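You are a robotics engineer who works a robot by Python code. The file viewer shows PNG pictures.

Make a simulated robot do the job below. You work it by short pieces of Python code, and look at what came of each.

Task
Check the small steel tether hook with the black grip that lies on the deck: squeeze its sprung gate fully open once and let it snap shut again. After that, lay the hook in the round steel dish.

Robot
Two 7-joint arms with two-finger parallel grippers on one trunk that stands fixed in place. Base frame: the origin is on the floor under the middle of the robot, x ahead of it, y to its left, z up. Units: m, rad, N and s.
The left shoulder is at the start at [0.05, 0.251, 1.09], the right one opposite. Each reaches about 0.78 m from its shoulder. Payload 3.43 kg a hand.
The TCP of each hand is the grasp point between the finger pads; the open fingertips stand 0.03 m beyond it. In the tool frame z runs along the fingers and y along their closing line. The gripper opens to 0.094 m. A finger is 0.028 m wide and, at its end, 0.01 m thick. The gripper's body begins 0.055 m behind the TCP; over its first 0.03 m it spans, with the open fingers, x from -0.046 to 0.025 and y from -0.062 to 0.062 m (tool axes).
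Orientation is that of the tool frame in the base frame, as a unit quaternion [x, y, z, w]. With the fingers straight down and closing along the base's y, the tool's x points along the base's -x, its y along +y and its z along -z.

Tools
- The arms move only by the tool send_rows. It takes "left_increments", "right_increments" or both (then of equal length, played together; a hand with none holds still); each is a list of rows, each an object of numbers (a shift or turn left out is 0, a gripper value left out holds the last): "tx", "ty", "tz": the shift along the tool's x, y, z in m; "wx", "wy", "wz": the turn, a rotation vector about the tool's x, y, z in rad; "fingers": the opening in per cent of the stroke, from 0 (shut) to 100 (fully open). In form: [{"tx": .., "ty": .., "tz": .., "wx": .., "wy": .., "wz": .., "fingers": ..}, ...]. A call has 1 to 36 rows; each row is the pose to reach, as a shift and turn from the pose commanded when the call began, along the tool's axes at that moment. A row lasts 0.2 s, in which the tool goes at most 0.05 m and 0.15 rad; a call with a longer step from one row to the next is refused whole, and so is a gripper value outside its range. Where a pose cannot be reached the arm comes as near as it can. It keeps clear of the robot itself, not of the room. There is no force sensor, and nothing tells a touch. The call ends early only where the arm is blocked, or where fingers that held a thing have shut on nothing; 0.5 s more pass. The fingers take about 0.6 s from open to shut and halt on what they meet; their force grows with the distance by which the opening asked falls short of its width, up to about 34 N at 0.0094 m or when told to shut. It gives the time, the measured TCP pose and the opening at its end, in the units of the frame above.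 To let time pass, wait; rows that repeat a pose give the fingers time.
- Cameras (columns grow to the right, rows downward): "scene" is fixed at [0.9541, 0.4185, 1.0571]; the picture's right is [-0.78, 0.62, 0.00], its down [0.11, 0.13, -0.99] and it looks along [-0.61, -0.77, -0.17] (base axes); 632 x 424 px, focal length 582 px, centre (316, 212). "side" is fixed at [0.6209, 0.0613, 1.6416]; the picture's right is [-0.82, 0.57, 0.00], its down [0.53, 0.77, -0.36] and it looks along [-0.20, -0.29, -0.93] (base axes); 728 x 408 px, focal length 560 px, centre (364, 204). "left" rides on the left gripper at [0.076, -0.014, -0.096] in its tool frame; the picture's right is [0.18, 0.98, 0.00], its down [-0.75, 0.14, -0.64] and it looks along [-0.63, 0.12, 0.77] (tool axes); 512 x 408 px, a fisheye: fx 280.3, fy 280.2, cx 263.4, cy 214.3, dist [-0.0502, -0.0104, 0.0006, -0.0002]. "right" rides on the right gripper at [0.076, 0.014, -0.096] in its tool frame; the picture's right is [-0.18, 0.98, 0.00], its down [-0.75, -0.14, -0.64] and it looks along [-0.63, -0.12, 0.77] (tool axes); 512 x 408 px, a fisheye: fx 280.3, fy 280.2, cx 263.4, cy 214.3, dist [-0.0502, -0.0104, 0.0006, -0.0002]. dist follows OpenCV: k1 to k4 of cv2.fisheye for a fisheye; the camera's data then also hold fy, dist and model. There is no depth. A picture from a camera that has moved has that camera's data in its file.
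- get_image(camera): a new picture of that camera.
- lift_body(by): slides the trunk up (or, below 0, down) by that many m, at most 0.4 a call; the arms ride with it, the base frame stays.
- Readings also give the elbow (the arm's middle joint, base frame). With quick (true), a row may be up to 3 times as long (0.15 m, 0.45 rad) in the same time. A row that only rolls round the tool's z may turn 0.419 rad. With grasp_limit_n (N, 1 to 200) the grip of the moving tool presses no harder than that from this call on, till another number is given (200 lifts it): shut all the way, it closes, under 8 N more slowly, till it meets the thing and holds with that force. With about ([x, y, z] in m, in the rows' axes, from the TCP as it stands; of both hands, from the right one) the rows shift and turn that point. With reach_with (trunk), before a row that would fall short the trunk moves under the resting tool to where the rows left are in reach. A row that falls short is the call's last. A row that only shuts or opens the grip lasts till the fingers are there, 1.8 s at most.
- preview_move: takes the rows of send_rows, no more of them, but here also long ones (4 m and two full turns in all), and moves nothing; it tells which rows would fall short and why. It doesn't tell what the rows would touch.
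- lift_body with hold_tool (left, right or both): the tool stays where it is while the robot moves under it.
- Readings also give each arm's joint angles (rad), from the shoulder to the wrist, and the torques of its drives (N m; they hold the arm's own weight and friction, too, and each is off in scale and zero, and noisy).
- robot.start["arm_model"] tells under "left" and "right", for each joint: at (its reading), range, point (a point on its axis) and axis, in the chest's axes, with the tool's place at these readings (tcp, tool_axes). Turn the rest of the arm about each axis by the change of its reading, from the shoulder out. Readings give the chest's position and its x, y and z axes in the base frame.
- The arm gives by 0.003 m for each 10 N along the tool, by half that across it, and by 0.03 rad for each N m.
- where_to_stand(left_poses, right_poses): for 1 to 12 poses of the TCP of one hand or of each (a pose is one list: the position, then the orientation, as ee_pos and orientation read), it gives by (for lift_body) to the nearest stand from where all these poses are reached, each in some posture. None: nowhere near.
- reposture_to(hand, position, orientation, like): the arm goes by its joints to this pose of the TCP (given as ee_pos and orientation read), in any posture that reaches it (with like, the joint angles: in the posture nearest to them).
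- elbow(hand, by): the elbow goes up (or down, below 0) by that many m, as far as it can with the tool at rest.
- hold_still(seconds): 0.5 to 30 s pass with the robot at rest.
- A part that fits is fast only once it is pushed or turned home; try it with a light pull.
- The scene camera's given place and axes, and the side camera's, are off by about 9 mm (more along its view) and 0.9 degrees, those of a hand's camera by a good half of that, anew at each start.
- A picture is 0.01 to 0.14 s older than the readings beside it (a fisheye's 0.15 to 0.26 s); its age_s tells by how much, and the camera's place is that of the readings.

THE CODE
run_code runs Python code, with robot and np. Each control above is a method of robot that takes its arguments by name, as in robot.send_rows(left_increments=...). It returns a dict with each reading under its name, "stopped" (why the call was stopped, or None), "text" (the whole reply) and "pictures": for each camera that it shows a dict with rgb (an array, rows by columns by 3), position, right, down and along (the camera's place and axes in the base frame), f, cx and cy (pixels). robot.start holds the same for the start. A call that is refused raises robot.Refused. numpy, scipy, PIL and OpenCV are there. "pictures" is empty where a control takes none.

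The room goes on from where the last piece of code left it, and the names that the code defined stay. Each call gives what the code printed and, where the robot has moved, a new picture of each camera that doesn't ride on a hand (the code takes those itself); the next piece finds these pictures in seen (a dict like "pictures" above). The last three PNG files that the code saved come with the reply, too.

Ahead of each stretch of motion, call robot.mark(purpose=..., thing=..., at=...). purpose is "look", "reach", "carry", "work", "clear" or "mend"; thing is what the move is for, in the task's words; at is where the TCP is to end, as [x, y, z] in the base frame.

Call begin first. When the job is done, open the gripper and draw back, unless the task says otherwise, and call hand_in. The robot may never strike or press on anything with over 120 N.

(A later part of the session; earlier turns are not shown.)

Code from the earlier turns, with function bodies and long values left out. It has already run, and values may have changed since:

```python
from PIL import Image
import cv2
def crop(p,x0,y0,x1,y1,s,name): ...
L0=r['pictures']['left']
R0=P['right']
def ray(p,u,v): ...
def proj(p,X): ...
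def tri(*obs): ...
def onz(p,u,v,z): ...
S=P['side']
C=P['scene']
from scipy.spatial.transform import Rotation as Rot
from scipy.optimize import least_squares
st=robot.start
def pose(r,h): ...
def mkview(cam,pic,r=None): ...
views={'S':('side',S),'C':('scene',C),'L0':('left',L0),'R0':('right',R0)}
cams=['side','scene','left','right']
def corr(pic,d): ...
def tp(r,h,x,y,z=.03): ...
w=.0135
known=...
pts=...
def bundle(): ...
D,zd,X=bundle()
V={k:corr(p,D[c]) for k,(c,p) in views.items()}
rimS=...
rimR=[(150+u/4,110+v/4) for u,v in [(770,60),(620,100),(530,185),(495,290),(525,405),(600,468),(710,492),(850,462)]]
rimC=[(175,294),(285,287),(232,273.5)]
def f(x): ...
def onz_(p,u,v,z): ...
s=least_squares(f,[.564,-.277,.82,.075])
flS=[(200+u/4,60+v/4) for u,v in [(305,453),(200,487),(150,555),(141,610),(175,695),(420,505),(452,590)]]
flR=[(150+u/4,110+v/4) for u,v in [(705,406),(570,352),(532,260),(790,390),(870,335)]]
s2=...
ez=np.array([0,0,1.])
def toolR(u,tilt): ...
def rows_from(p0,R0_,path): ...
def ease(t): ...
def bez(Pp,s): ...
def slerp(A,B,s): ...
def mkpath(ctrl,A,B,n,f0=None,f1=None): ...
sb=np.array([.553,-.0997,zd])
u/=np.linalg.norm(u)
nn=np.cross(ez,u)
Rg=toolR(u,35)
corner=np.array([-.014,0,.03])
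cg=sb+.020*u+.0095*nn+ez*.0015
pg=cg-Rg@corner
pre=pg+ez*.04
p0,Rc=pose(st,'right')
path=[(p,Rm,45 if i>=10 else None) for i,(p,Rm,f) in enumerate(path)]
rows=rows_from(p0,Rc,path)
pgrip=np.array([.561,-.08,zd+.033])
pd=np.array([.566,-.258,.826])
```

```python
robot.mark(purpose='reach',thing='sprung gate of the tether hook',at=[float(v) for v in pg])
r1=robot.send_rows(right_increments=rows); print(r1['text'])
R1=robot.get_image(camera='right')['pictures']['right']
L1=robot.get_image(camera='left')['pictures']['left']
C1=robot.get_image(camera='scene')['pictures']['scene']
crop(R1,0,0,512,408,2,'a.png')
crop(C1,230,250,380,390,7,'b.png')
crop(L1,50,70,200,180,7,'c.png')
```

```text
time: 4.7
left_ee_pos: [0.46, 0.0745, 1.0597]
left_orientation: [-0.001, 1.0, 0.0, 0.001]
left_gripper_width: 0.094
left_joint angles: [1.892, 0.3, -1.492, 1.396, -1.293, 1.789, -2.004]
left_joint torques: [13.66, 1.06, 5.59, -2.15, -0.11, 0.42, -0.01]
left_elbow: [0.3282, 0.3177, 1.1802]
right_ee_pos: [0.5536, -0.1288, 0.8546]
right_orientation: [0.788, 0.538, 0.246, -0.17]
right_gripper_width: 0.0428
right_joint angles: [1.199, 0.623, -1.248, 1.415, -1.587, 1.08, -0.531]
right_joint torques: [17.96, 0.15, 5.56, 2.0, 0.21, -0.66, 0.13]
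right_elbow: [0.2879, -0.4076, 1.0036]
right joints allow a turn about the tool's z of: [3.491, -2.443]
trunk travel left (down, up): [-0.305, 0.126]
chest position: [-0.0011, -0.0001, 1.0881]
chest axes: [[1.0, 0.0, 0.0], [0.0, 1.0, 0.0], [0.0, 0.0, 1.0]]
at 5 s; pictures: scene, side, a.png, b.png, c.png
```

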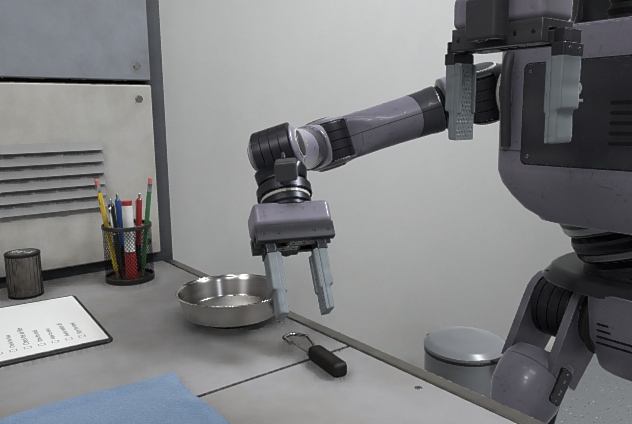

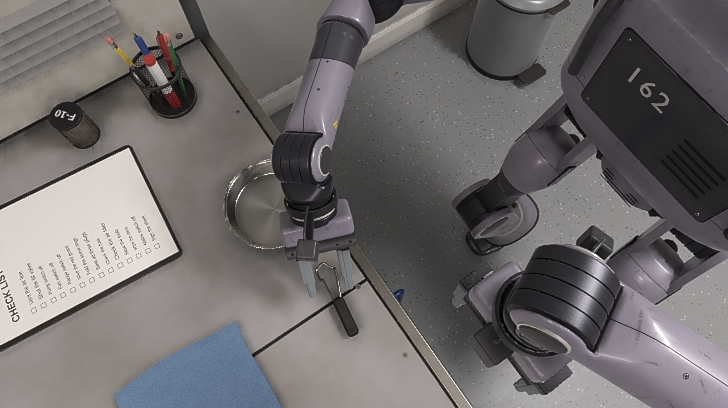

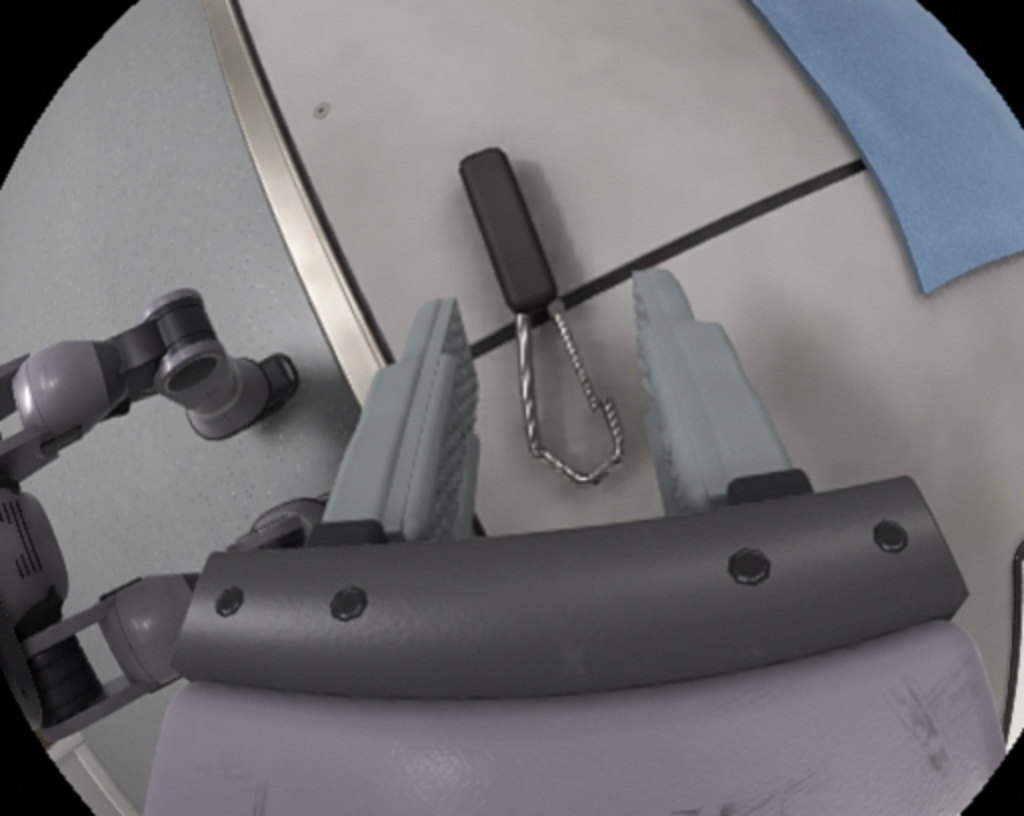

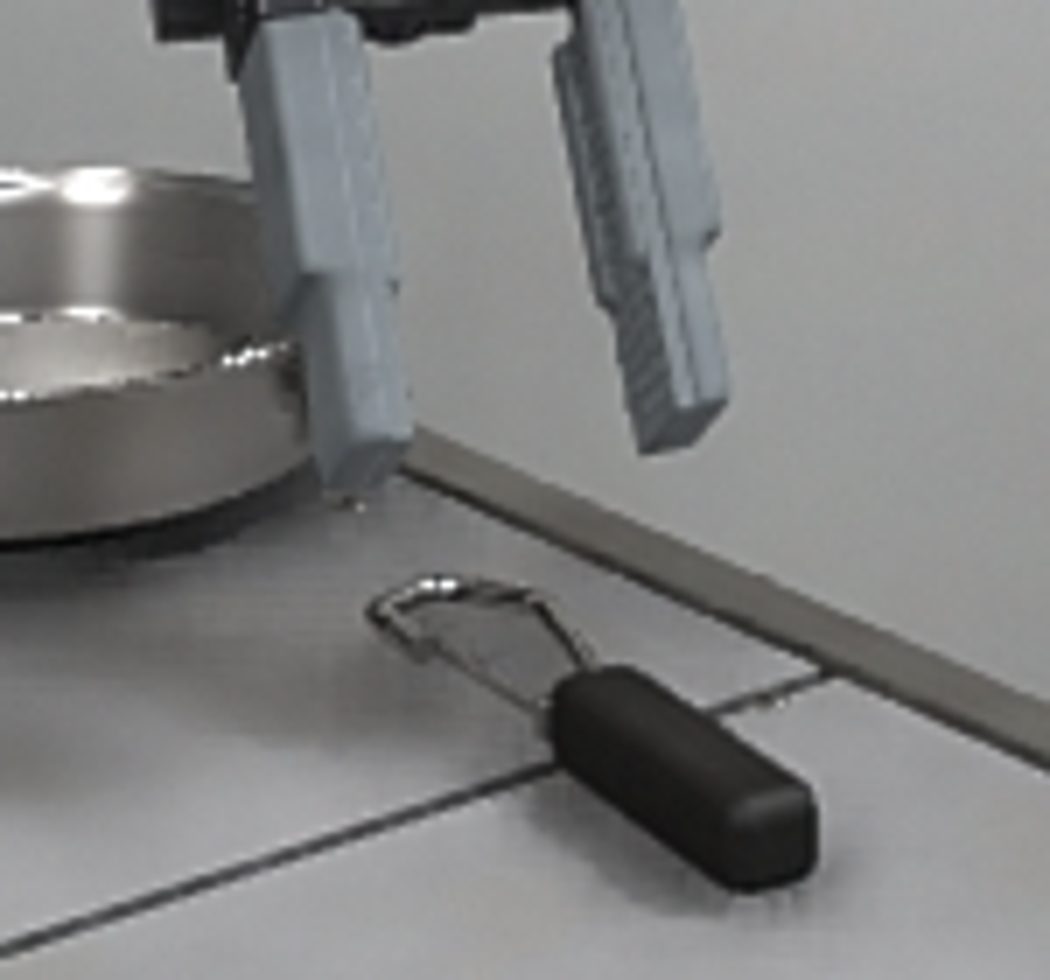

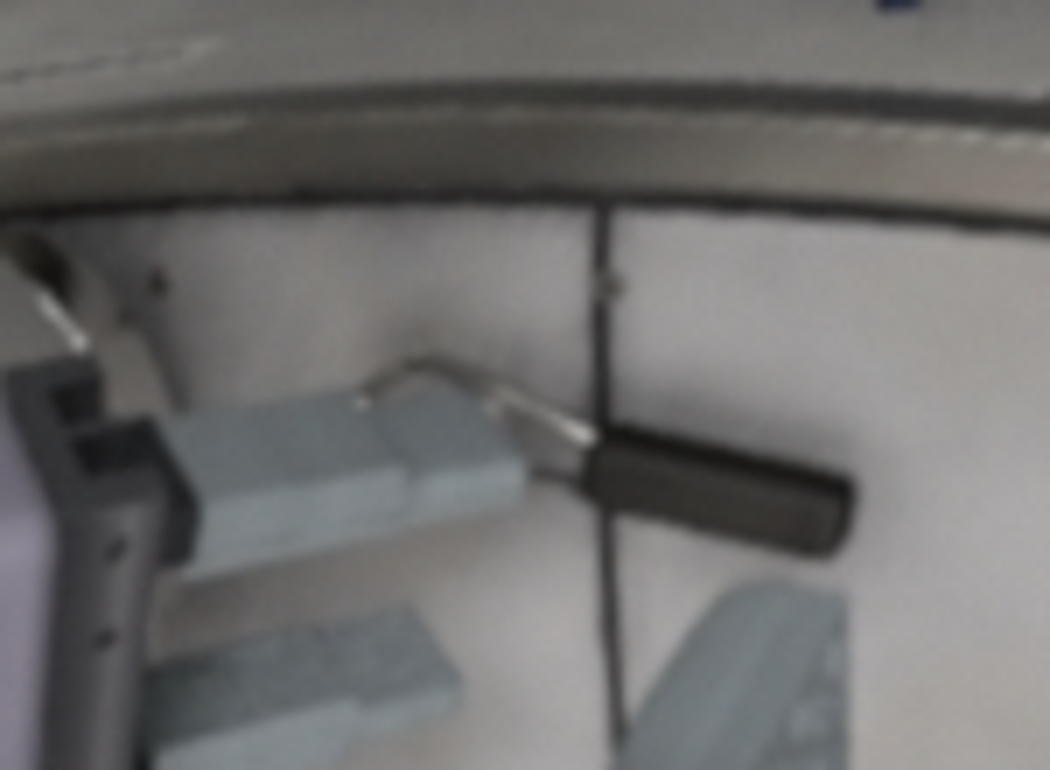

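```python
S1=seen['side']
crop(R1,205,125,345,255,7,'a.png')
crop(S1,280,235,380,345,9,'b.png')
crop(R1,145,40,305,170,6,'c.png')
print(r1['right_ee_pos'],r1['right_orientation'],{a:b for a,b in R1.items() if a!='rgb'})
```

```text
[0.5536, -0.1288, 0.8546] [0.788, 0.538, 0.246, -0.17] {'position': array([ 0.5678, -0.1277,  0.9769]), 'right': array([ 0.8608, -0.4973, -0.1078]), 'down': array([-0.4891, -0.8671,  0.0943]), 'along': array([-0.1404, -0.0283, -0.9896]), 'f': 280.3, 'cx': 263.4, 'cy': 214.3, 'fy': 280.2, 'dist': array([-0.0502, -0.0104,  0.0006, -0.0002]), 'model': 'fisheye', 'age_s': 0.257}
at 5 s; pictures: a.png, b.png, c.png
```

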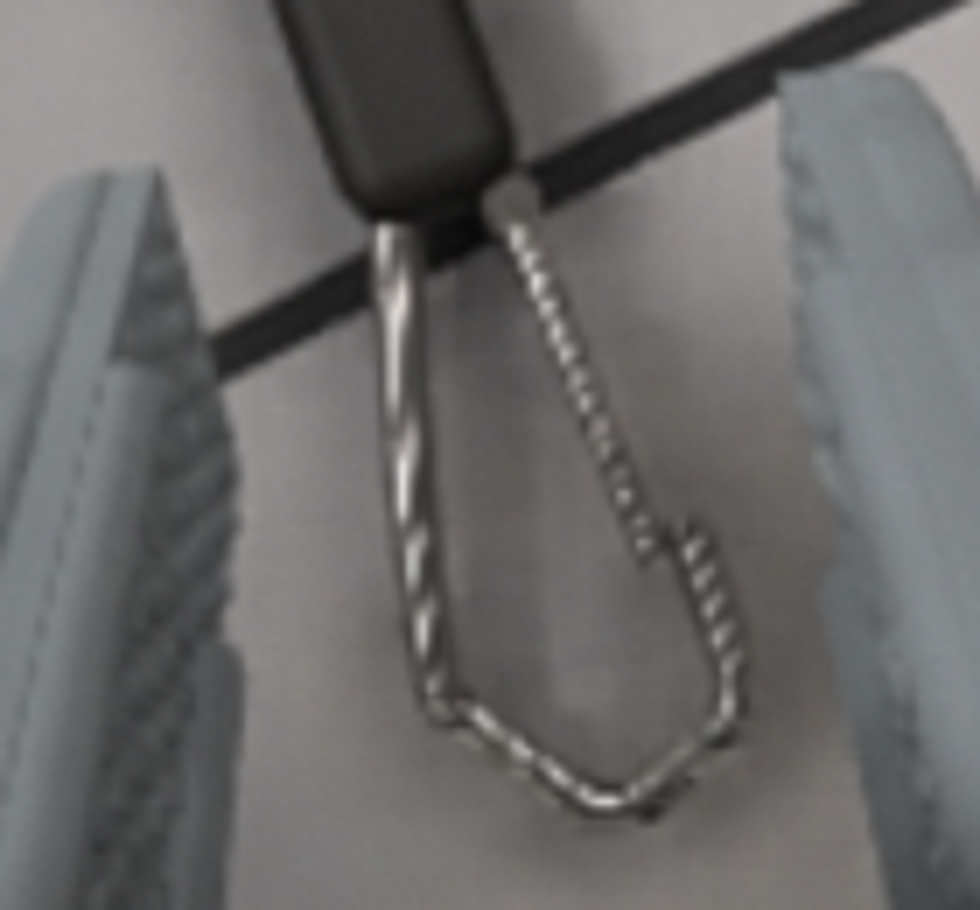

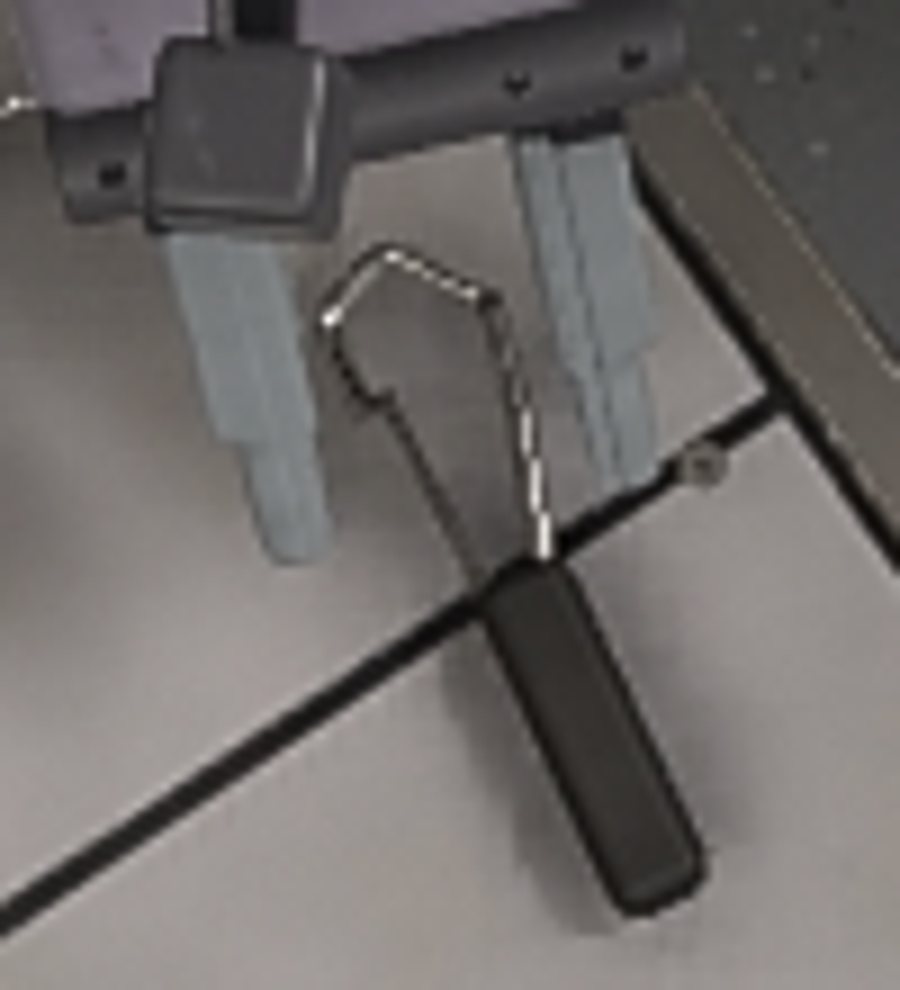

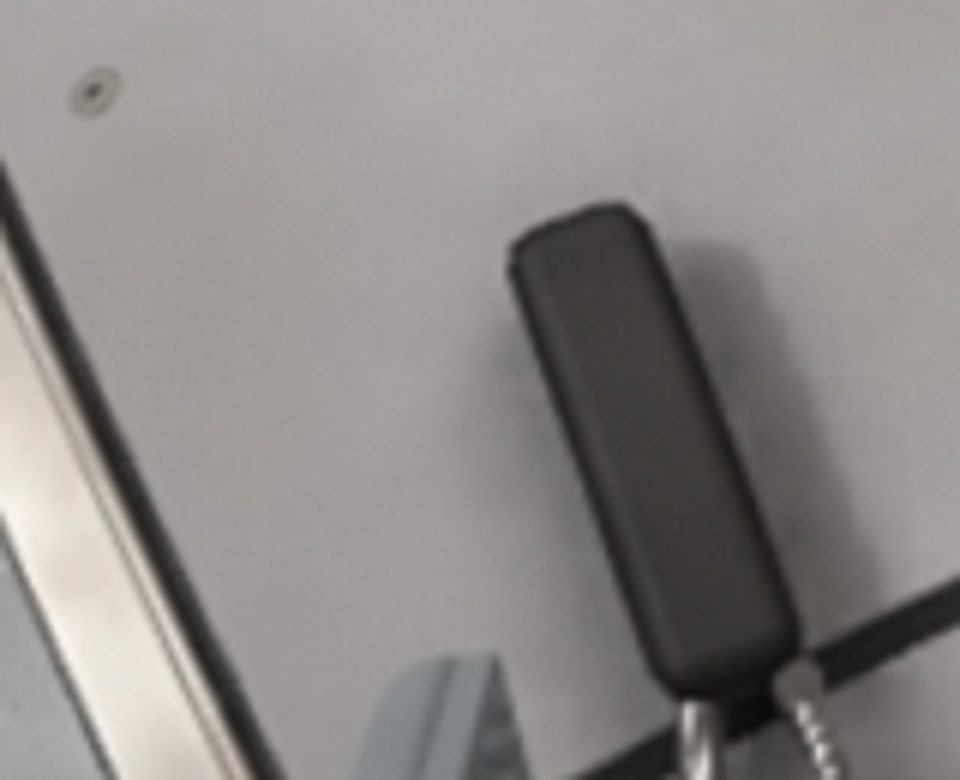

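```python
views['R1']=('right',R1)
a=lambda u_,v_:(205+u_/7,125+v_/7)
hw=r1['right_gripper_width']/2
known+= [('R1',tp(r1,'right',w,-hw),a(160,166)),('R1',tp(r1,'right',-w,-hw),a(240,465)),('R1',tp(r1,'right',w,hw),a(778,73)),
 ('C',tp(r1,'right',w,-hw),(230+679/7,250+405/7)),('C',tp(r1,'right',-w,-hw),(230+639/7,250+454/7)),('C',tp(r1,'right',w,hw),(230+412/7,250+438/7)),
 ('S',tp(r1,'right',w,hw),(280+332/9,235+555/9)),('S',tp(r1,'right',w,-hw),(280+606/9,235+495/9))]
pts['A'][1]['R1']=(145+93/6,40+92/6)
pts['cloth'][1]['R1']=(462.5,147.5)
pts['spinetop'][1]['R1']=a(440,702); pts['apex'][1]['R1']=a(615,805); pts['nose'][1]['R1']=a(690,538); pts['spinebase'][1]['R1']=a(395,215)
D,zd,X=bundle()
V={k:corr(p,D[c]) for k,(c,p) in views.items()}
zw=np.mean([X[k][2] for k in('spinetop','apex','nose','spinebase')]); print('wire z',zw)
H={n:onz_(V['R1'],*a(*uv),zw) for n,uv in dict(sp0=(396,230),sp1=(428,660),hinge=(512,200),tip=(650,565),noseend=(682,518),nose_in=(665,530),gripc=(360,212),apex=(622,822)).items()}
u=H['sp1']-H['sp0']; u/=np.linalg.norm(u); nn=np.cross(ez,u); sb=H['sp0'].copy()
print(u,sb)
for n,p in H.items(): print(n,p.round(4),'s,n mm',round((p-sb)@u*1e3,1),round((p-sb)@nn*1e3,1))
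def ortho(pic,o,ex,ey,name,xr=(-.04,.05),yr=(.075,-.03),sc=8000,marks=()):
    xs=np.arange(xr[0],xr[1],1/sc); ys=np.arange(yr[1],yr[0],1/sc)
    G=o+xs[None,:,None]*ex+ys[:,None,None]*ey-pic['position']
    c=np.stack([G@pic['right'],G@pic['down'],G@pic['along']],-1)
    if pic.get('model')=='fisheye':
        r=np.hypot(c[...,0],c[...,1]); th=np.arctan2(r,c[...,2]); k=pic['dist']; td=th*(1+k[0]*th**2+k[1]*th**4+k[2]*th**6+k[3]*th**8)/r
    else: td=1/c[...,2]
    im=cv2.remap(np.array(pic['rgb'],np.uint8),(pic['cx']-.5+pic['f']*td*c[...,0]).astype('f4'),(pic['cy']-.5+pic['f']*td*c[...,1]).astype('f4'),cv2.INTER_CUBIC)
    px=lambda x,y:(int((x-xr[0])*sc),int((y-yr[1])*sc))
    for x in np.arange(np.ceil(xr[0]*100),xr[1]*100)/100:
        for y in np.arange(np.ceil(yr[1]*100),yr[0]*100)/100: cv2.circle(im,px(x,y),4 if abs(x)+abs(y)<1e-6 else 2,(255,255,0),-1)
    for (x0,y0,x1,y1,col) in marks: cv2.line(im,px(x0,y0),px(x1,y1),col,1)
    Image.fromarray(im).save(name)
ortho(V['R1'],sb,nn,u,'a.png')
ortho(V['S'],sb,nn,u,'b.png')
# grip height from scene
for uv in [(265+735/9,315+440/9),(265+735/9,315+530/9)]:
    o,d=ray(V['C'],*uv); t=(-.041-o[1])/d[1]; print(o+t*d)
```

```text
k R0 [-1.1  0.7]; k R0 [-0.8  2. ]; k R0 [-1.4  2.5]; k R0 [-1.3  2.8]; k L0 [0.3 0.7]; k L0 [-0.2  0.4]; k L0 [-0.2 -1.3]; k L0 [0.1 0. ]; k C [1.  0.1]; k C [1.  0.2]; k C [ 0.1 -0.6]; k C [-1.7 -0.5]; k C [ 0.8 -0.2]; k C [ 0.  -0.1]; k C [0. 0.]; k C [-0.4  0.2]; k S [-0.9  0.1]; k S [-0.7 -0.2]; k R1 [ 2.  -3.7]; k R1 [ 1.9 -2.6]; k R1 [-0.2 -2.5]; k C [-0.8  0.5]; k C [-0.8  0.3]; k C [ 1.  -0.1]; k S [0.5 0.3]; k S [-0.9  0.1]; 
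 A [0.5207 0.0251 0.7791] S [ 0.1 -0.2] C [-0.3  0.6] L0 [0.1 0.7] R0 [0.4 1.4] R1 [-0.9  0.7] 
 B [ 0.5196 -0.0999  0.7791] S [0.3 0.2] C [-0.6  0.1] L0 [-0.  -0.3] R0 [ 0.3 -0.1] 
 D [ 0.5187 -0.225   0.7791] S [0.  0.2] L0 [ 0.3 -0.6] C [-0.4 -0.3] 
 dish [ 0.5613 -0.2783  0.7925] S [-0.1 -0. ] R0 [ 0. -0.] 
 cloth [ 0.7008 -0.1631  0.7816] S [-0.4 -1.3] C [0.4 0.4] R1 [ 0.2 -0.5] 
 spinetop [ 0.5345 -0.1425  0.7888] S [0.4 0.1] C [ 0.6 -0. ] R0 [0.4 0.3] L0 [-0.1 -0.9] R1 [0.8 0.1] 
 nose [ 0.5628 -0.1392  0.7867] S [-0.  -0.5] C [ 0.2 -0.8] R0 [-1.3 -1.2] L0 [-0.5 -0.2] R1 [ 0.2 -1.3] 
 apex [ 0.5442 -0.159   0.7887] S [0.8 0.4] R0 [ 0. -0.] L0 [-0.   0.1] R1 [0.3 0.2] 
 spinebase [ 0.5523 -0.0997  0.7879] S [-0.1  0.5] R0 [ 0. -0.] L0 [0.2 0.7] R1 [-0.2  0.4] 
deck 0.778612494446241 0.0007599593712133383
side [-0.0061  0.0006  0.0009 -0.0005  0.0065 -0.0041]
scene [-0.0069 -0.0005  0.0188  0.0069 -0.0028  0.007 ]
left [-0.0001 -0.0098  0.0067  0.0051 -0.0023  0.0059]
right [-0.0048  0.0039  0.0052 -0.0008  0.0009 -0.0204]
wire z 0.7880065233909836
[-0.41577919 -0.90946559  0.        ] [ 0.55197591 -0.10079841  0.78800652]
sp0 [ 0.552  -0.1008  0.788 ] s,n mm 0.0 0.0
sp1 [ 0.5349 -0.1382  0.788 ] s,n mm 41.1 0.0
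hinge [ 0.563  -0.1037  0.788 ] s,n mm -2.0 11.2
tip [ 0.5577 -0.1402  0.788 ] s,n mm 33.4 21.6
noseend [ 0.5625 -0.1377  0.788 ] s,n mm 29.2 24.9
nose_in [ 0.5606 -0.138   0.788 ] s,n mm 30.2 23.3
gripc [ 0.5498 -0.0976  0.788 ] s,n mm -2.0 -3.3
apex [ 0.5438 -0.1606  0.788 ] s,n mm 57.8 17.5
[ 0.55995415 -0.041       0.79369723]
[ 0.55993678 -0.041       0.7823734 ]
at 5 s; pictures: a.png, b.png
```

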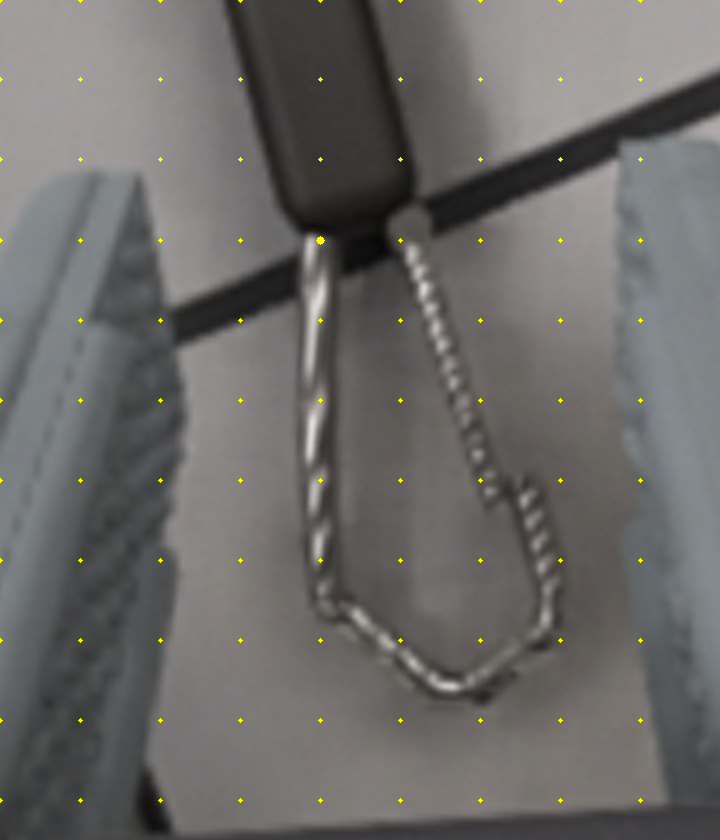

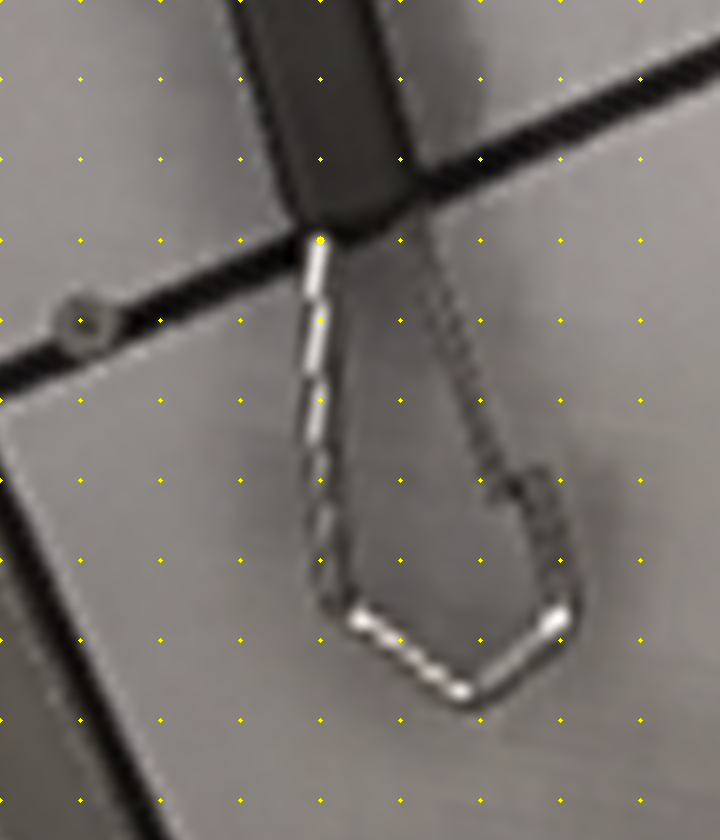

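```python
def camM(p): return np.array([p['right'],p['down'],p['along']]).T
for r,pic,h in ((st,R0,'right'),(r1,R1,'right'),(st,L0,'left')):
    p,Rm=pose(r,h); print((Rm.T@(pic['position']-p)).round(4)); print((Rm.T@camM(pic)).T.round(4))
off={'right':np.array([.076,.014,-.096]),'left':np.array([.076,-.014,-.096])}
def camtcp(r,pic,h): 
    p,Rm=pose(r,h); return pic['position']-Rm@off[h]
print(camtcp(r1,R1,'right'),pre,r1['right_ee_pos'],camtcp(st,R0,'right'),st['right_ee_pos'])
def fk(r,h):
    m=st['arm_model'][h]; p=np.array(m['tcp']); q=np.array(r[h+'_joint angles'])-m['at']
    for i in range(6,-1,-1):
        o=np.array(m['point'][i]); p=o+Rot.from_rotvec(np.array(m['axis'][i])*q[i]).apply(p-o)
    return p+r['chest position']
print(fk(r1,'right'),fk(st,'right'))
g=robot.get_image(camera='right'); print(g.keys(),g['pictures']['right']['position'])
print(Rot.from_matrix(Rg.T@pose(r1,'right')[1]).as_rotvec())
```

```text
[ 0.0765  0.014  -0.0942]
[[-1.851e-01  9.827e-01  5.000e-04]
 [-7.539e-01 -1.417e-01 -6.416e-01]
 [-6.305e-01 -1.190e-01  7.670e-01]]
[ 0.0749  0.0124 -0.0969]
[[-1.835e-01  9.830e-01 -1.000e-04]
 [-7.557e-01 -1.411e-01 -6.395e-01]
 [-6.285e-01 -1.173e-01  7.688e-01]]
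[ 0.075  -0.0137 -0.0962]
[[ 0.1817  0.9834 -0.002 ]
 [-0.756   0.1384 -0.64  ]
 [-0.629   0.1177  0.7684]]
[ 0.55162275 -0.12956845  0.85474106] [ 0.5525373  -0.12713247  0.85501563] [0.5536, -0.1288, 0.8546] [ 0.4435 -0.3383  0.9903] [0.444, -0.3383, 0.9921]
[ 0.55222012 -0.12909162  0.85380863] [ 0.44350886 -0.33956979  0.99047284]
dict_keys(['stopped', 'text', 'taken', 'pictures']) [ 0.5678 -0.1277  0.9769]
[ 0.00193171 -0.00346762  0.00286698]
at 5 s; pictures: none, as the robot has not moved
```

```python
hp={'R0':('right',st,R0),'R1':('right',r1,R1),'L0':('left',st,L0)}
mount={'right':(pose(st,'right')[1].T@camM(R0)+pose(r1,'right')[1].T@camM(R1))/2,'left':pose(st,'left')[1].T@camM(L0)}
kn=[]
for i,(v,Xw,uv) in enumerate(known):
    k='R1' if i>=18 else ('L0' if 4<=i<12 else 'R0')
    p,Rm=pose(hp[k][1],hp[k][0]); kn.append((v,k,Rm.T@(Xw-p),uv))
def bundle2():
    names=list(pts); hk=list(hp); nh=len(hk)
    x0=np.r_[np.concatenate([D[c] for c in cams]),zd,np.zeros(6*nh),np.ravel([X[n] for n in names])]
    base={k:((np.array(r[h+'_ee_pos'])+camtcp(r,pic,h)+fk(r,h))/3,pose(r,h)[1]) for k,(h,r,pic) in hp.items()}
    def build(x):
        Dd={c:x[6*i:6*i+6] for i,c in enumerate(cams)}
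        T={k:(base[k][0]+x[25+6*i:28+6*i],base[k][1]@Rot.from_rotvec(x[28+6*i:31+6*i]).as_matrix()) for i,k in enumerate(hk)}
        Vv={'S':corr(S,Dd['side']),'C':corr(C,Dd['scene'])}
        for k,(h,r,pic) in hp.items():
            q=dict(pic); q['position']=T[k][0]+T[k][1]@off[h]; q['right'],q['down'],q['along']=(T[k][1]@mount[h]).T
            Vv[k]=corr(q,Dd[h])
        return Dd,T,Vv,{n:x[25+6*nh+3*i:28+6*nh+3*i] for i,n in enumerate(names)}
    def res(x,show=False):
        Dd,T,Vv,Xs=build(x); out=[]
        for c in cams: out+=list(Dd[c]/((1 if c in('side','scene') else .6)*np.array([.007,.007,.014,.012,.012,.012])))
        out+=list(x[25:25+6*nh]/np.tile([.0007]*3+[.002]*3,nh))
        for v,k,Xt,uv in kn:
            e=proj(Vv[v],T[k][0]+T[k][1]@Xt)-uv; out+=list(e/(1. if v[0]=='R' or v[0]=='L' else .6))
            if show: print(v,e.round(1),end='; ')
        for n in names:
            if pts[n][0] is not None: out.append((Xs[n][2]-x[24]-pts[n][0])/.0003)
            if show: print('\n',n,Xs[n].round(4),end=' ')
            for v,uv in pts[n][1].items():
                e=proj(Vv[v],Xs[n])-uv; out+=list(e/.7)
                if show: print(v,e.round(1),end=' ')
        return np.array(out)
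    s=least_squares(res,x0,x_scale=.01,loss='soft_l1',f_scale=2); res(s.x,True); print('\ndeck',s.x[24])
    return (*build(s.x),s.x[24])
D,T,V,X,zd=bundle2(); print(T['R1'][0],D['right'])
zw=np.mean([X[k][2] for k in('spinetop','apex','nose','spinebase')]); print('wire z',zw)
H={n:onz_(V['R1'],*a(*uv),zw) for n,uv in dict(sp0=(396,230),sp1=(428,660),hinge=(512,200),tip=(650,565),noseend=(690,516),nose_in=(665,530),gripc=(360,212),apex=(622,822)).items()}
u=H['sp1']-H['sp0']; u/=np.linalg.norm(u); nn=np.cross(ez,u); sb=H['sp0'].copy()
print(u,sb)
for n,p in H.items(): print(n,p.round(4),'s,n mm',round((p-sb)@u*1e3,1),round((p-sb)@nn*1e3,1))
```

```text
R0 [-0.  -1.4]; R0 [ 0.1 -0. ]; R0 [-0.8  0.5]; R0 [-0.7  0.7]; L0 [0.3 0.6]; L0 [-0.2  0.4]; L0 [-0.1 -1.2]; L0 [0.1 0.1]; C [0.5 0.2]; C [0.7 0.2]; C [ 0.2 -0.4]; C [-1.1 -0.4]; C [ 0.6 -0.1]; C [-0.  -0.2]; C [-0.1  0.1]; C [-0.4  0.2]; S [-0.4  0.1]; S [-0.2 -0.2]; R1 [ 0.6 -0.9]; R1 [0.7 0.2]; R1 [-0.9  0.1]; C [-0.7  0.3]; C [-0.7  0. ]; C [ 1.  -0.2]; S [ 0.8 -0.2]; S [-0.6 -0.3]; 
 A [0.5205 0.0244 0.7799] S [-0. -0.] C [-0.3  0.8] L0 [-0.1  0.6] R0 [0.  1.3] R1 [-1.3  0.6] 
 B [ 0.5195 -0.0999  0.7799] S [0.2 0.3] C [-0.6  0. ] L0 [-0.1 -0.4] R0 [ 0.2 -0.1] 
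 D [ 0.5187 -0.2244  0.7799] S [0.  0.3] L0 [ 0.3 -0.5] C [-0.4 -0.4] 
 dish [ 0.5613 -0.2779  0.7925] S [-0.2 -0.1] R0 [ 0.1 -0.1] 
 cloth [ 0.6995 -0.1622  0.7832] S [-0.2 -1.3] C [0.5 0.5] R1 [ 0.4 -0.4] 
 spinetop [ 0.5345 -0.1421  0.7895] S [0.4 0.4] C [0.5 0.1] R0 [0.5 0.4] L0 [-0.  -0.8] R1 [0.7 0.3] 
 nose [ 0.5627 -0.1388  0.7876] S [-0.  -0.3] C [ 0.1 -0.7] R0 [-1.1 -1.2] L0 [-0.5 -0.1] R1 [ 0.2 -1. ] 
 apex [ 0.5442 -0.1586  0.7891] S [0.7 0.7] R0 [ 0.1 -0.1] L0 [0.1 0.1] R1 [0.3 0.4] 
 spinebase [ 0.5522 -0.0995  0.7887] S [-0.1  0.8] R0 [ 0. -0.] L0 [0.2 0.8] R1 [-0.3  0.6] 
deck 0.7794135366001913
[ 0.55243912 -0.12935327  0.85509424] [-0.0057868   0.00348752  0.00603736 -0.0028786   0.00271246 -0.01922396]
wire z 0.7887055234804525
[-0.41471444 -0.90995161  0.        ] [ 0.55194827 -0.10061534  0.78870552]
sp0 [ 0.5519 -0.1006  0.7887] s,n mm 0.0 0.0
sp1 [ 0.535  -0.1378  0.7887] s,n mm 40.8 0.0
hinge [ 0.5629 -0.1034  0.7887] s,n mm -2.0 11.1
tip [ 0.5577 -0.1398  0.7887] s,n mm 33.2 21.5
noseend [ 0.5632 -0.1375  0.7887] s,n mm 28.9 25.6
nose_in [ 0.5605 -0.1375  0.7887] s,n mm 30.0 23.1
gripc [ 0.5498 -0.0974  0.7887] s,n mm -2.0 -3.3
apex [ 0.5439 -0.1601  0.7887] s,n mm 57.5 17.4
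at 5 s; pictures: none, as the robot has not moved
```

```python
pc,Rcm=T['R1'][0].copy(),Rg.copy()   # best estimate of the commanded pose
Rg2=toolR(u,38)
cg=sb+.0193*u+.0091*nn; cg[2]=.783
pg=cg-Rg2@corner
path=mkpath([pc,pg+ez*.02,pg],Rcm,Rg2,6)
robot.mark(purpose='reach',thing='sprung gate of the tether hook',at=[float(v) for v in pg])
r2=robot.send_rows(right_increments=rows_from(pc,Rcm,path)); pc,Rcm=pg.copy(),Rg2.copy()
def show(r): print({k:r[k] for k in ('stopped','time','right_ee_pos','right_orientation','right_gripper_width','right_joint torques')})
show(r2)
R2=robot.get_image(camera='right')['pictures']['right']; C2=robot.get_image(camera='scene')['pictures']['scene']; L2=robot.get_image(camera='left')['pictures']['left']
print(pg,camtcp(r2,R2,'right'),fk(r2,'right'))
def hview(pic,p,Rm):
    q=dict(pic); q['position']=p+Rm@off['right']; q['right'],q['down'],q['along']=(Rm@mount['right']).T
    return corr(q,D['right'])
V2=hview(R2,pc,Rcm)
ortho(V2,sb,nn,u,'a.png',marks=[(-.03,.0193,.04,.0193,(255,0,0)),(-.03,.0255,.04,.0255,(0,255,0))])
crop(C2,230,270,380,390,7,'b.png')
crop(L2,50,70,200,180,7,'c.png')
```

```text
{'stopped': None, 'time': 6.2, 'right_ee_pos': [0.5486, -0.1268, 0.8126], 'right_orientation': [0.795, 0.511, 0.275, -0.175], 'right_gripper_width': 0.0428, 'right_joint torques': [17.93, 1.31, 5.62, 2.61, 0.17, -0.82, 0.15]}
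[ 0.54914033 -0.12871925  0.81525958] [ 0.54890767 -0.12631571  0.81182121] [ 0.54754519 -0.1270705   0.81157054]
at 6 s; pictures: scene, side, a.png, b.png, c.png
```

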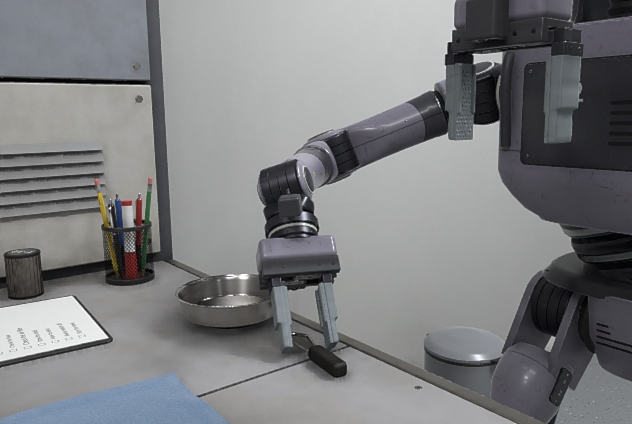

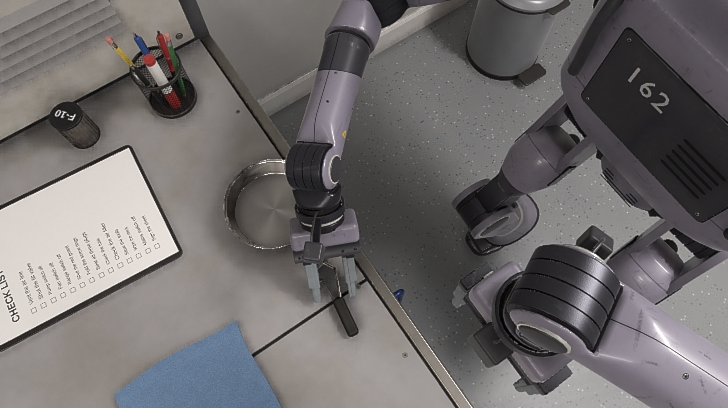

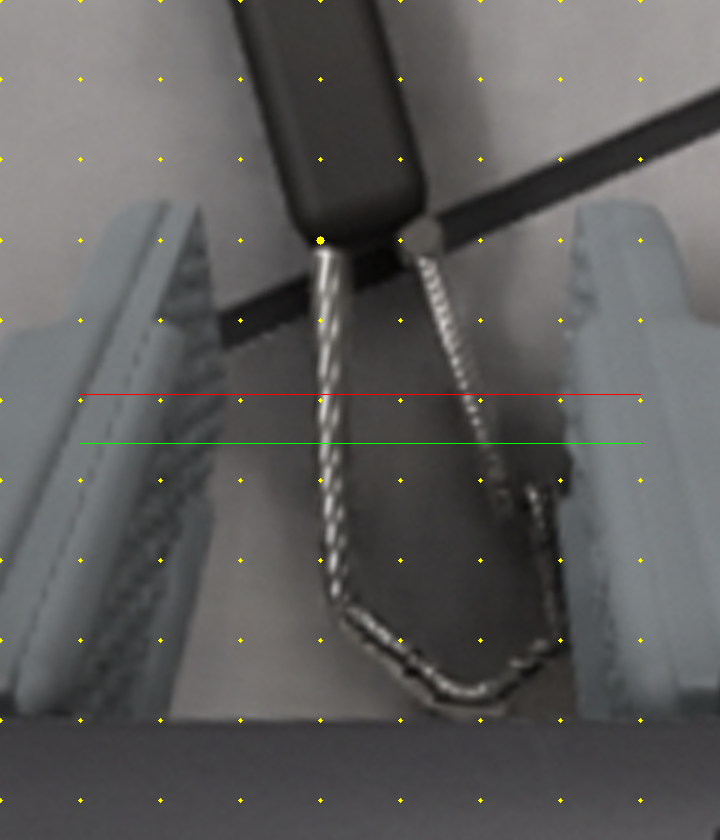

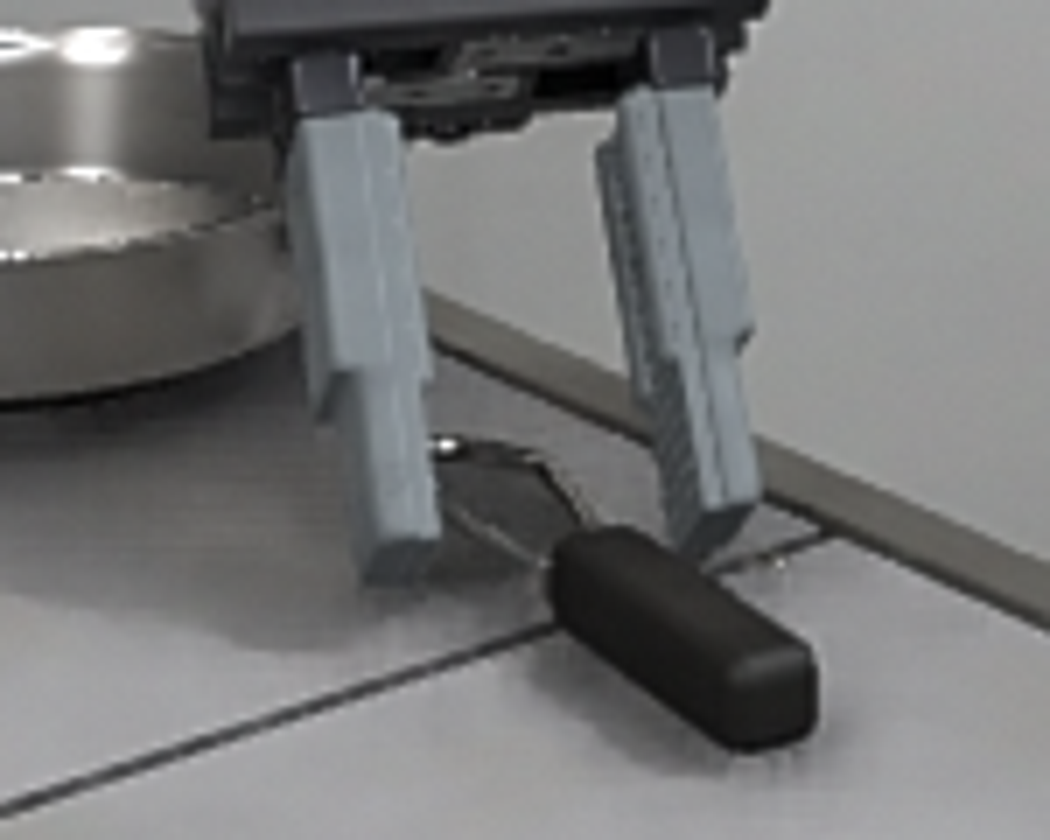

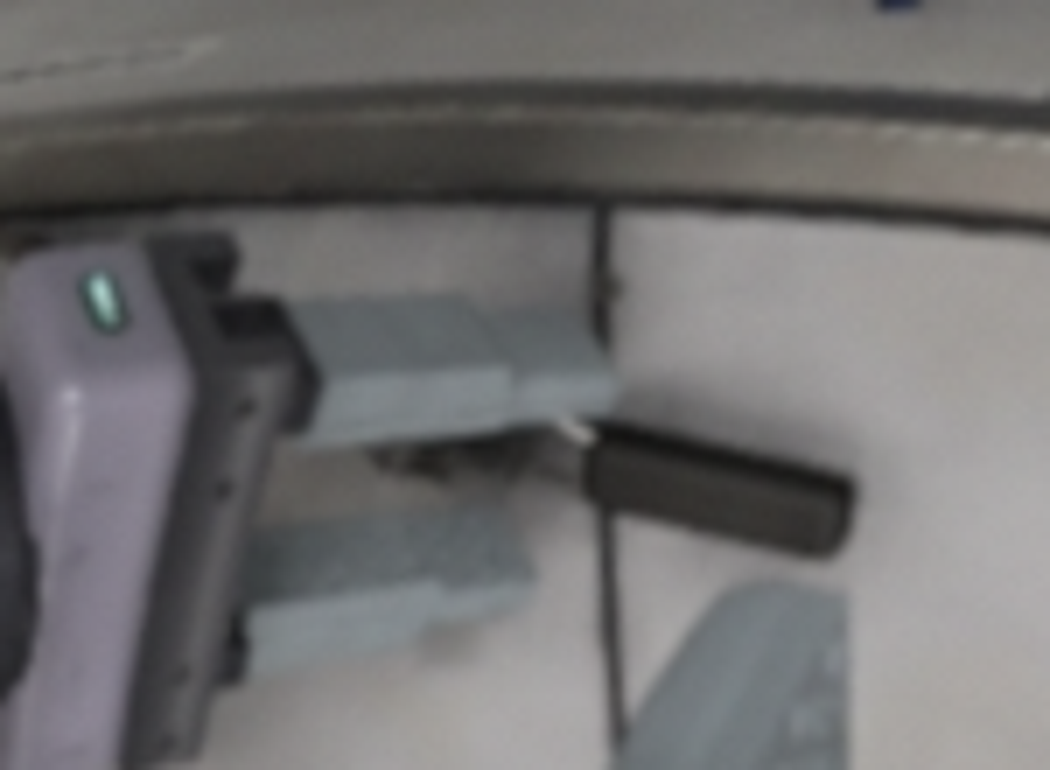

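```python
print(r2['text'])
def fitpose(obsC,obsR,pguess,Rm,pic):
    def f(p):
        out=[]
        for Xt,uv in obsC: out+=list((proj(V['C'],p+Rm@np.array(Xt))-uv)/.5)
        Vv=hview(pic,p,Rm)
        for Xw,uv in obsR: out+=list((proj(Vv,Xw)-uv)/.8)
        return np.r_[out,(p-pguess)/.001]
    s=least_squares(f,pguess,x_scale=.001); return s.x,s.fun.round(1)
o2=lambda x,y:proj(V2,sb+(x-320)/8000*nn+(y-240)/8000*u)
c=lambda x,y:(230+x/7,270+y/7)
pa,e=fitpose([((w,-hw,.03),c(706,510)),((w,hw,.03),c(440,537))],[(H['hinge'],o2(421,237)),(H['sp0'],o2(331,254)),(H['noseend'],o2(538,480))],np.array(r2['right_ee_pos']),pose(r2,'right')[1],R2)
ca=pa+pose(r2,'right')[1]@corner
print(pa,e,'corner s,n,z',(ca-sb)@u,(ca-sb)@nn,ca[2])
```

```text
time: 6.2
left_ee_pos: [0.46, 0.0744, 1.0597]
left_orientation: [-0.001, 1.0, 0.0, 0.001]
left_gripper_width: 0.094
left_joint angles: [1.892, 0.3, -1.492, 1.396, -1.293, 1.789, -2.004]
left_joint torques: [13.85, 1.45, 5.58, -2.08, -0.06, 0.41, -0.01]
left_elbow: [0.3282, 0.3177, 1.1802]
right_ee_pos: [0.5486, -0.1268, 0.8126]
right_orientation: [0.795, 0.511, 0.275, -0.175]
right_gripper_width: 0.0428
right_joint angles: [1.094, 0.641, -1.257, 1.436, -1.644, 0.93, -0.506]
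right_joint torques: [17.93, 1.31, 5.62, 2.61, 0.17, -0.82, 0.15]
right_elbow: [0.2749, -0.4142, 0.9793]
right joints allow a turn about the tool's z of: [3.491, -2.443]
trunk travel left (down, up): [-0.305, 0.126]
chest position: [-0.0011, -0.0002, 1.0881]
chest axes: [[1.0, 0.0, 0.0], [0.0, 1.0, 0.0001], [0.0, -0.0001, 1.0]]
[ 0.54833101 -0.12642828  0.81302159] [-1.6 -0.   0.9 -0.2 -0.  -0.6 -0.2 -0.9  0.4  1.5 -0.3  0.4  0.4] corner s,n,z 0.01751781797684902 0.00751567293343271 0.7807698259732254
at 6 s; pictures: none, as the robot has not moved
```

```python
dlt=.0022*ez+.0014*u+.0013*nn
robot.mark(purpose='reach',thing='sprung gate of the tether hook',at=[float(v) for v in pa+dlt])
r3=robot.send_rows(right_increments=rows_from(pc,Rcm,[(pc+dlt,Rcm,32)])); pc=pc+dlt; show(r3)
R3=robot.get_image(camera='right')['pictures']['right']; C3=robot.get_image(camera='scene')['pictures']['scene']
def est(r,pic): return (np.array(r['right_ee_pos'])+camtcp(r,pic,'right')+fk(r,'right')+[.0005,.0003,.001])/3
p3=est(r3,R3); ca=p3+pose(r3,'right')[1]@corner; print(p3,pa+dlt,'corner s,n,z',(ca-sb)@u,(ca-sb)@nn,ca[2])
sf=(ca-sb)@u+(zw+.0023-ca[2])*np.tan(np.radians(38))
ortho(hview(R3,p3,Rcm),sb,nn,u,'a.png',marks=[(-.03,sf,.04,sf,(0,255,0))])
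crop(C3,230,270,380,390,7,'b.png')
```

```text
{'stopped': None, 'time': 7.0, 'right_ee_pos': [0.5497, -0.1282, 0.8152], 'right_orientation': [0.795, 0.511, 0.275, -0.175], 'right_gripper_width': 0.0299, 'right_joint torques': [17.98, 1.16, 5.49, 2.19, 0.27, -0.74, 0.1]}
[ 0.54932167 -0.12792082  0.81542085] [ 0.54893335 -0.12824134  0.81522159] corner s,n,z 0.01846510856710905 0.009036099673874028 0.7831690938210526
at 7 s; pictures: scene, side, a.png, b.png
```

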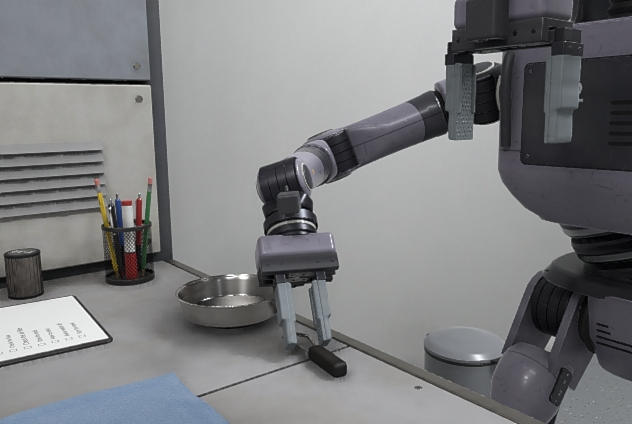

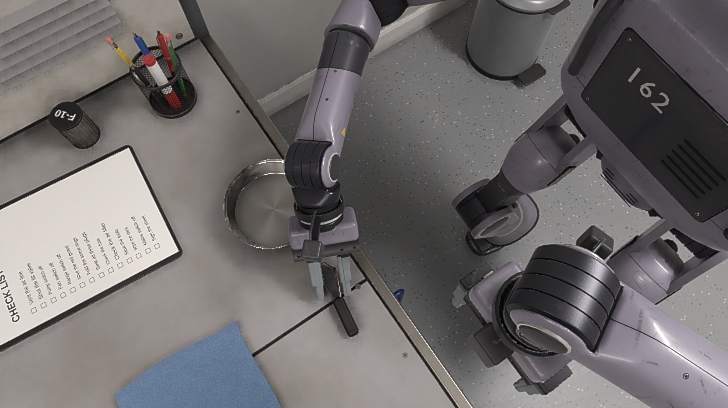

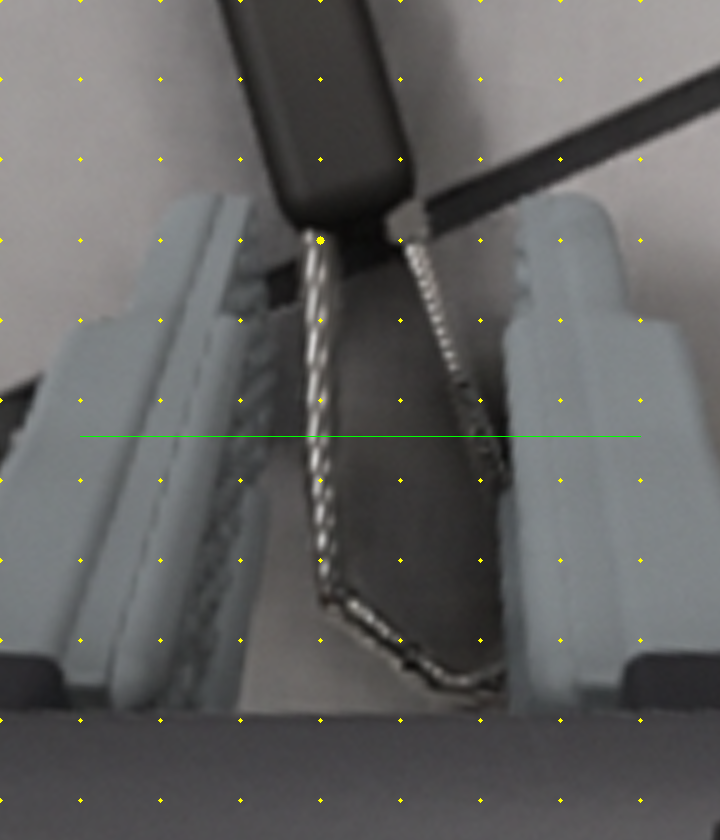

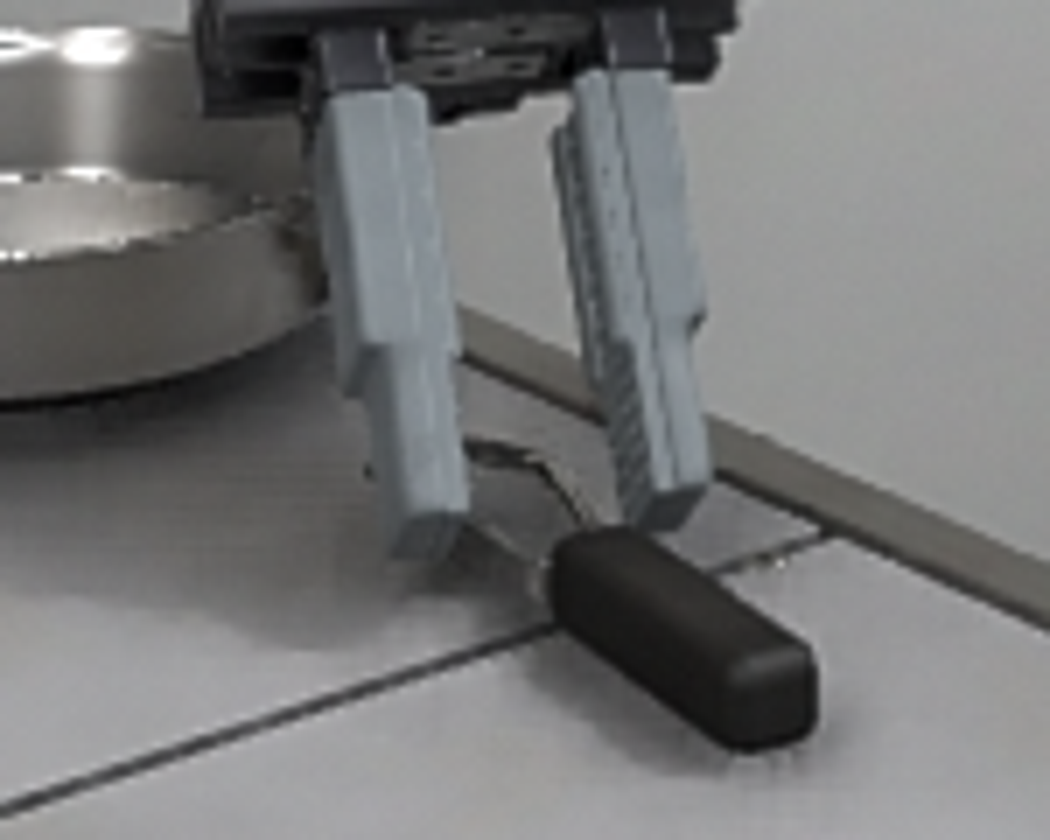

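```python
robot.mark(purpose='work',thing='sprung gate of the tether hook',at=[float(v) for v in p3])
r4=robot.send_rows(right_increments=[{'fingers':0}]); show(r4)
R4=robot.get_image(camera='right')['pictures']['right']; C4=robot.get_image(camera='scene')['pictures']['scene']; L4=robot.get_image(camera='left')['pictures']['left']
ortho(hview(R4,p3,Rcm),sb,nn,u,'a.png')
crop(C4,230,270,380,390,7,'b.png')
crop(L4,50,70,200,180,7,'c.png')
```

```text
{'stopped': None, 'time': 7.8, 'right_ee_pos': [0.5505, -0.1282, 0.8184], 'right_orientation': [0.794, 0.511, 0.28, -0.175], 'right_gripper_width': 0.0097, 'right_joint torques': [14.95, 1.13, 3.65, 1.9, 0.14, -0.1, 0.18]}
at 8 s; pictures: scene, side, a.png, b.png, c.png
```

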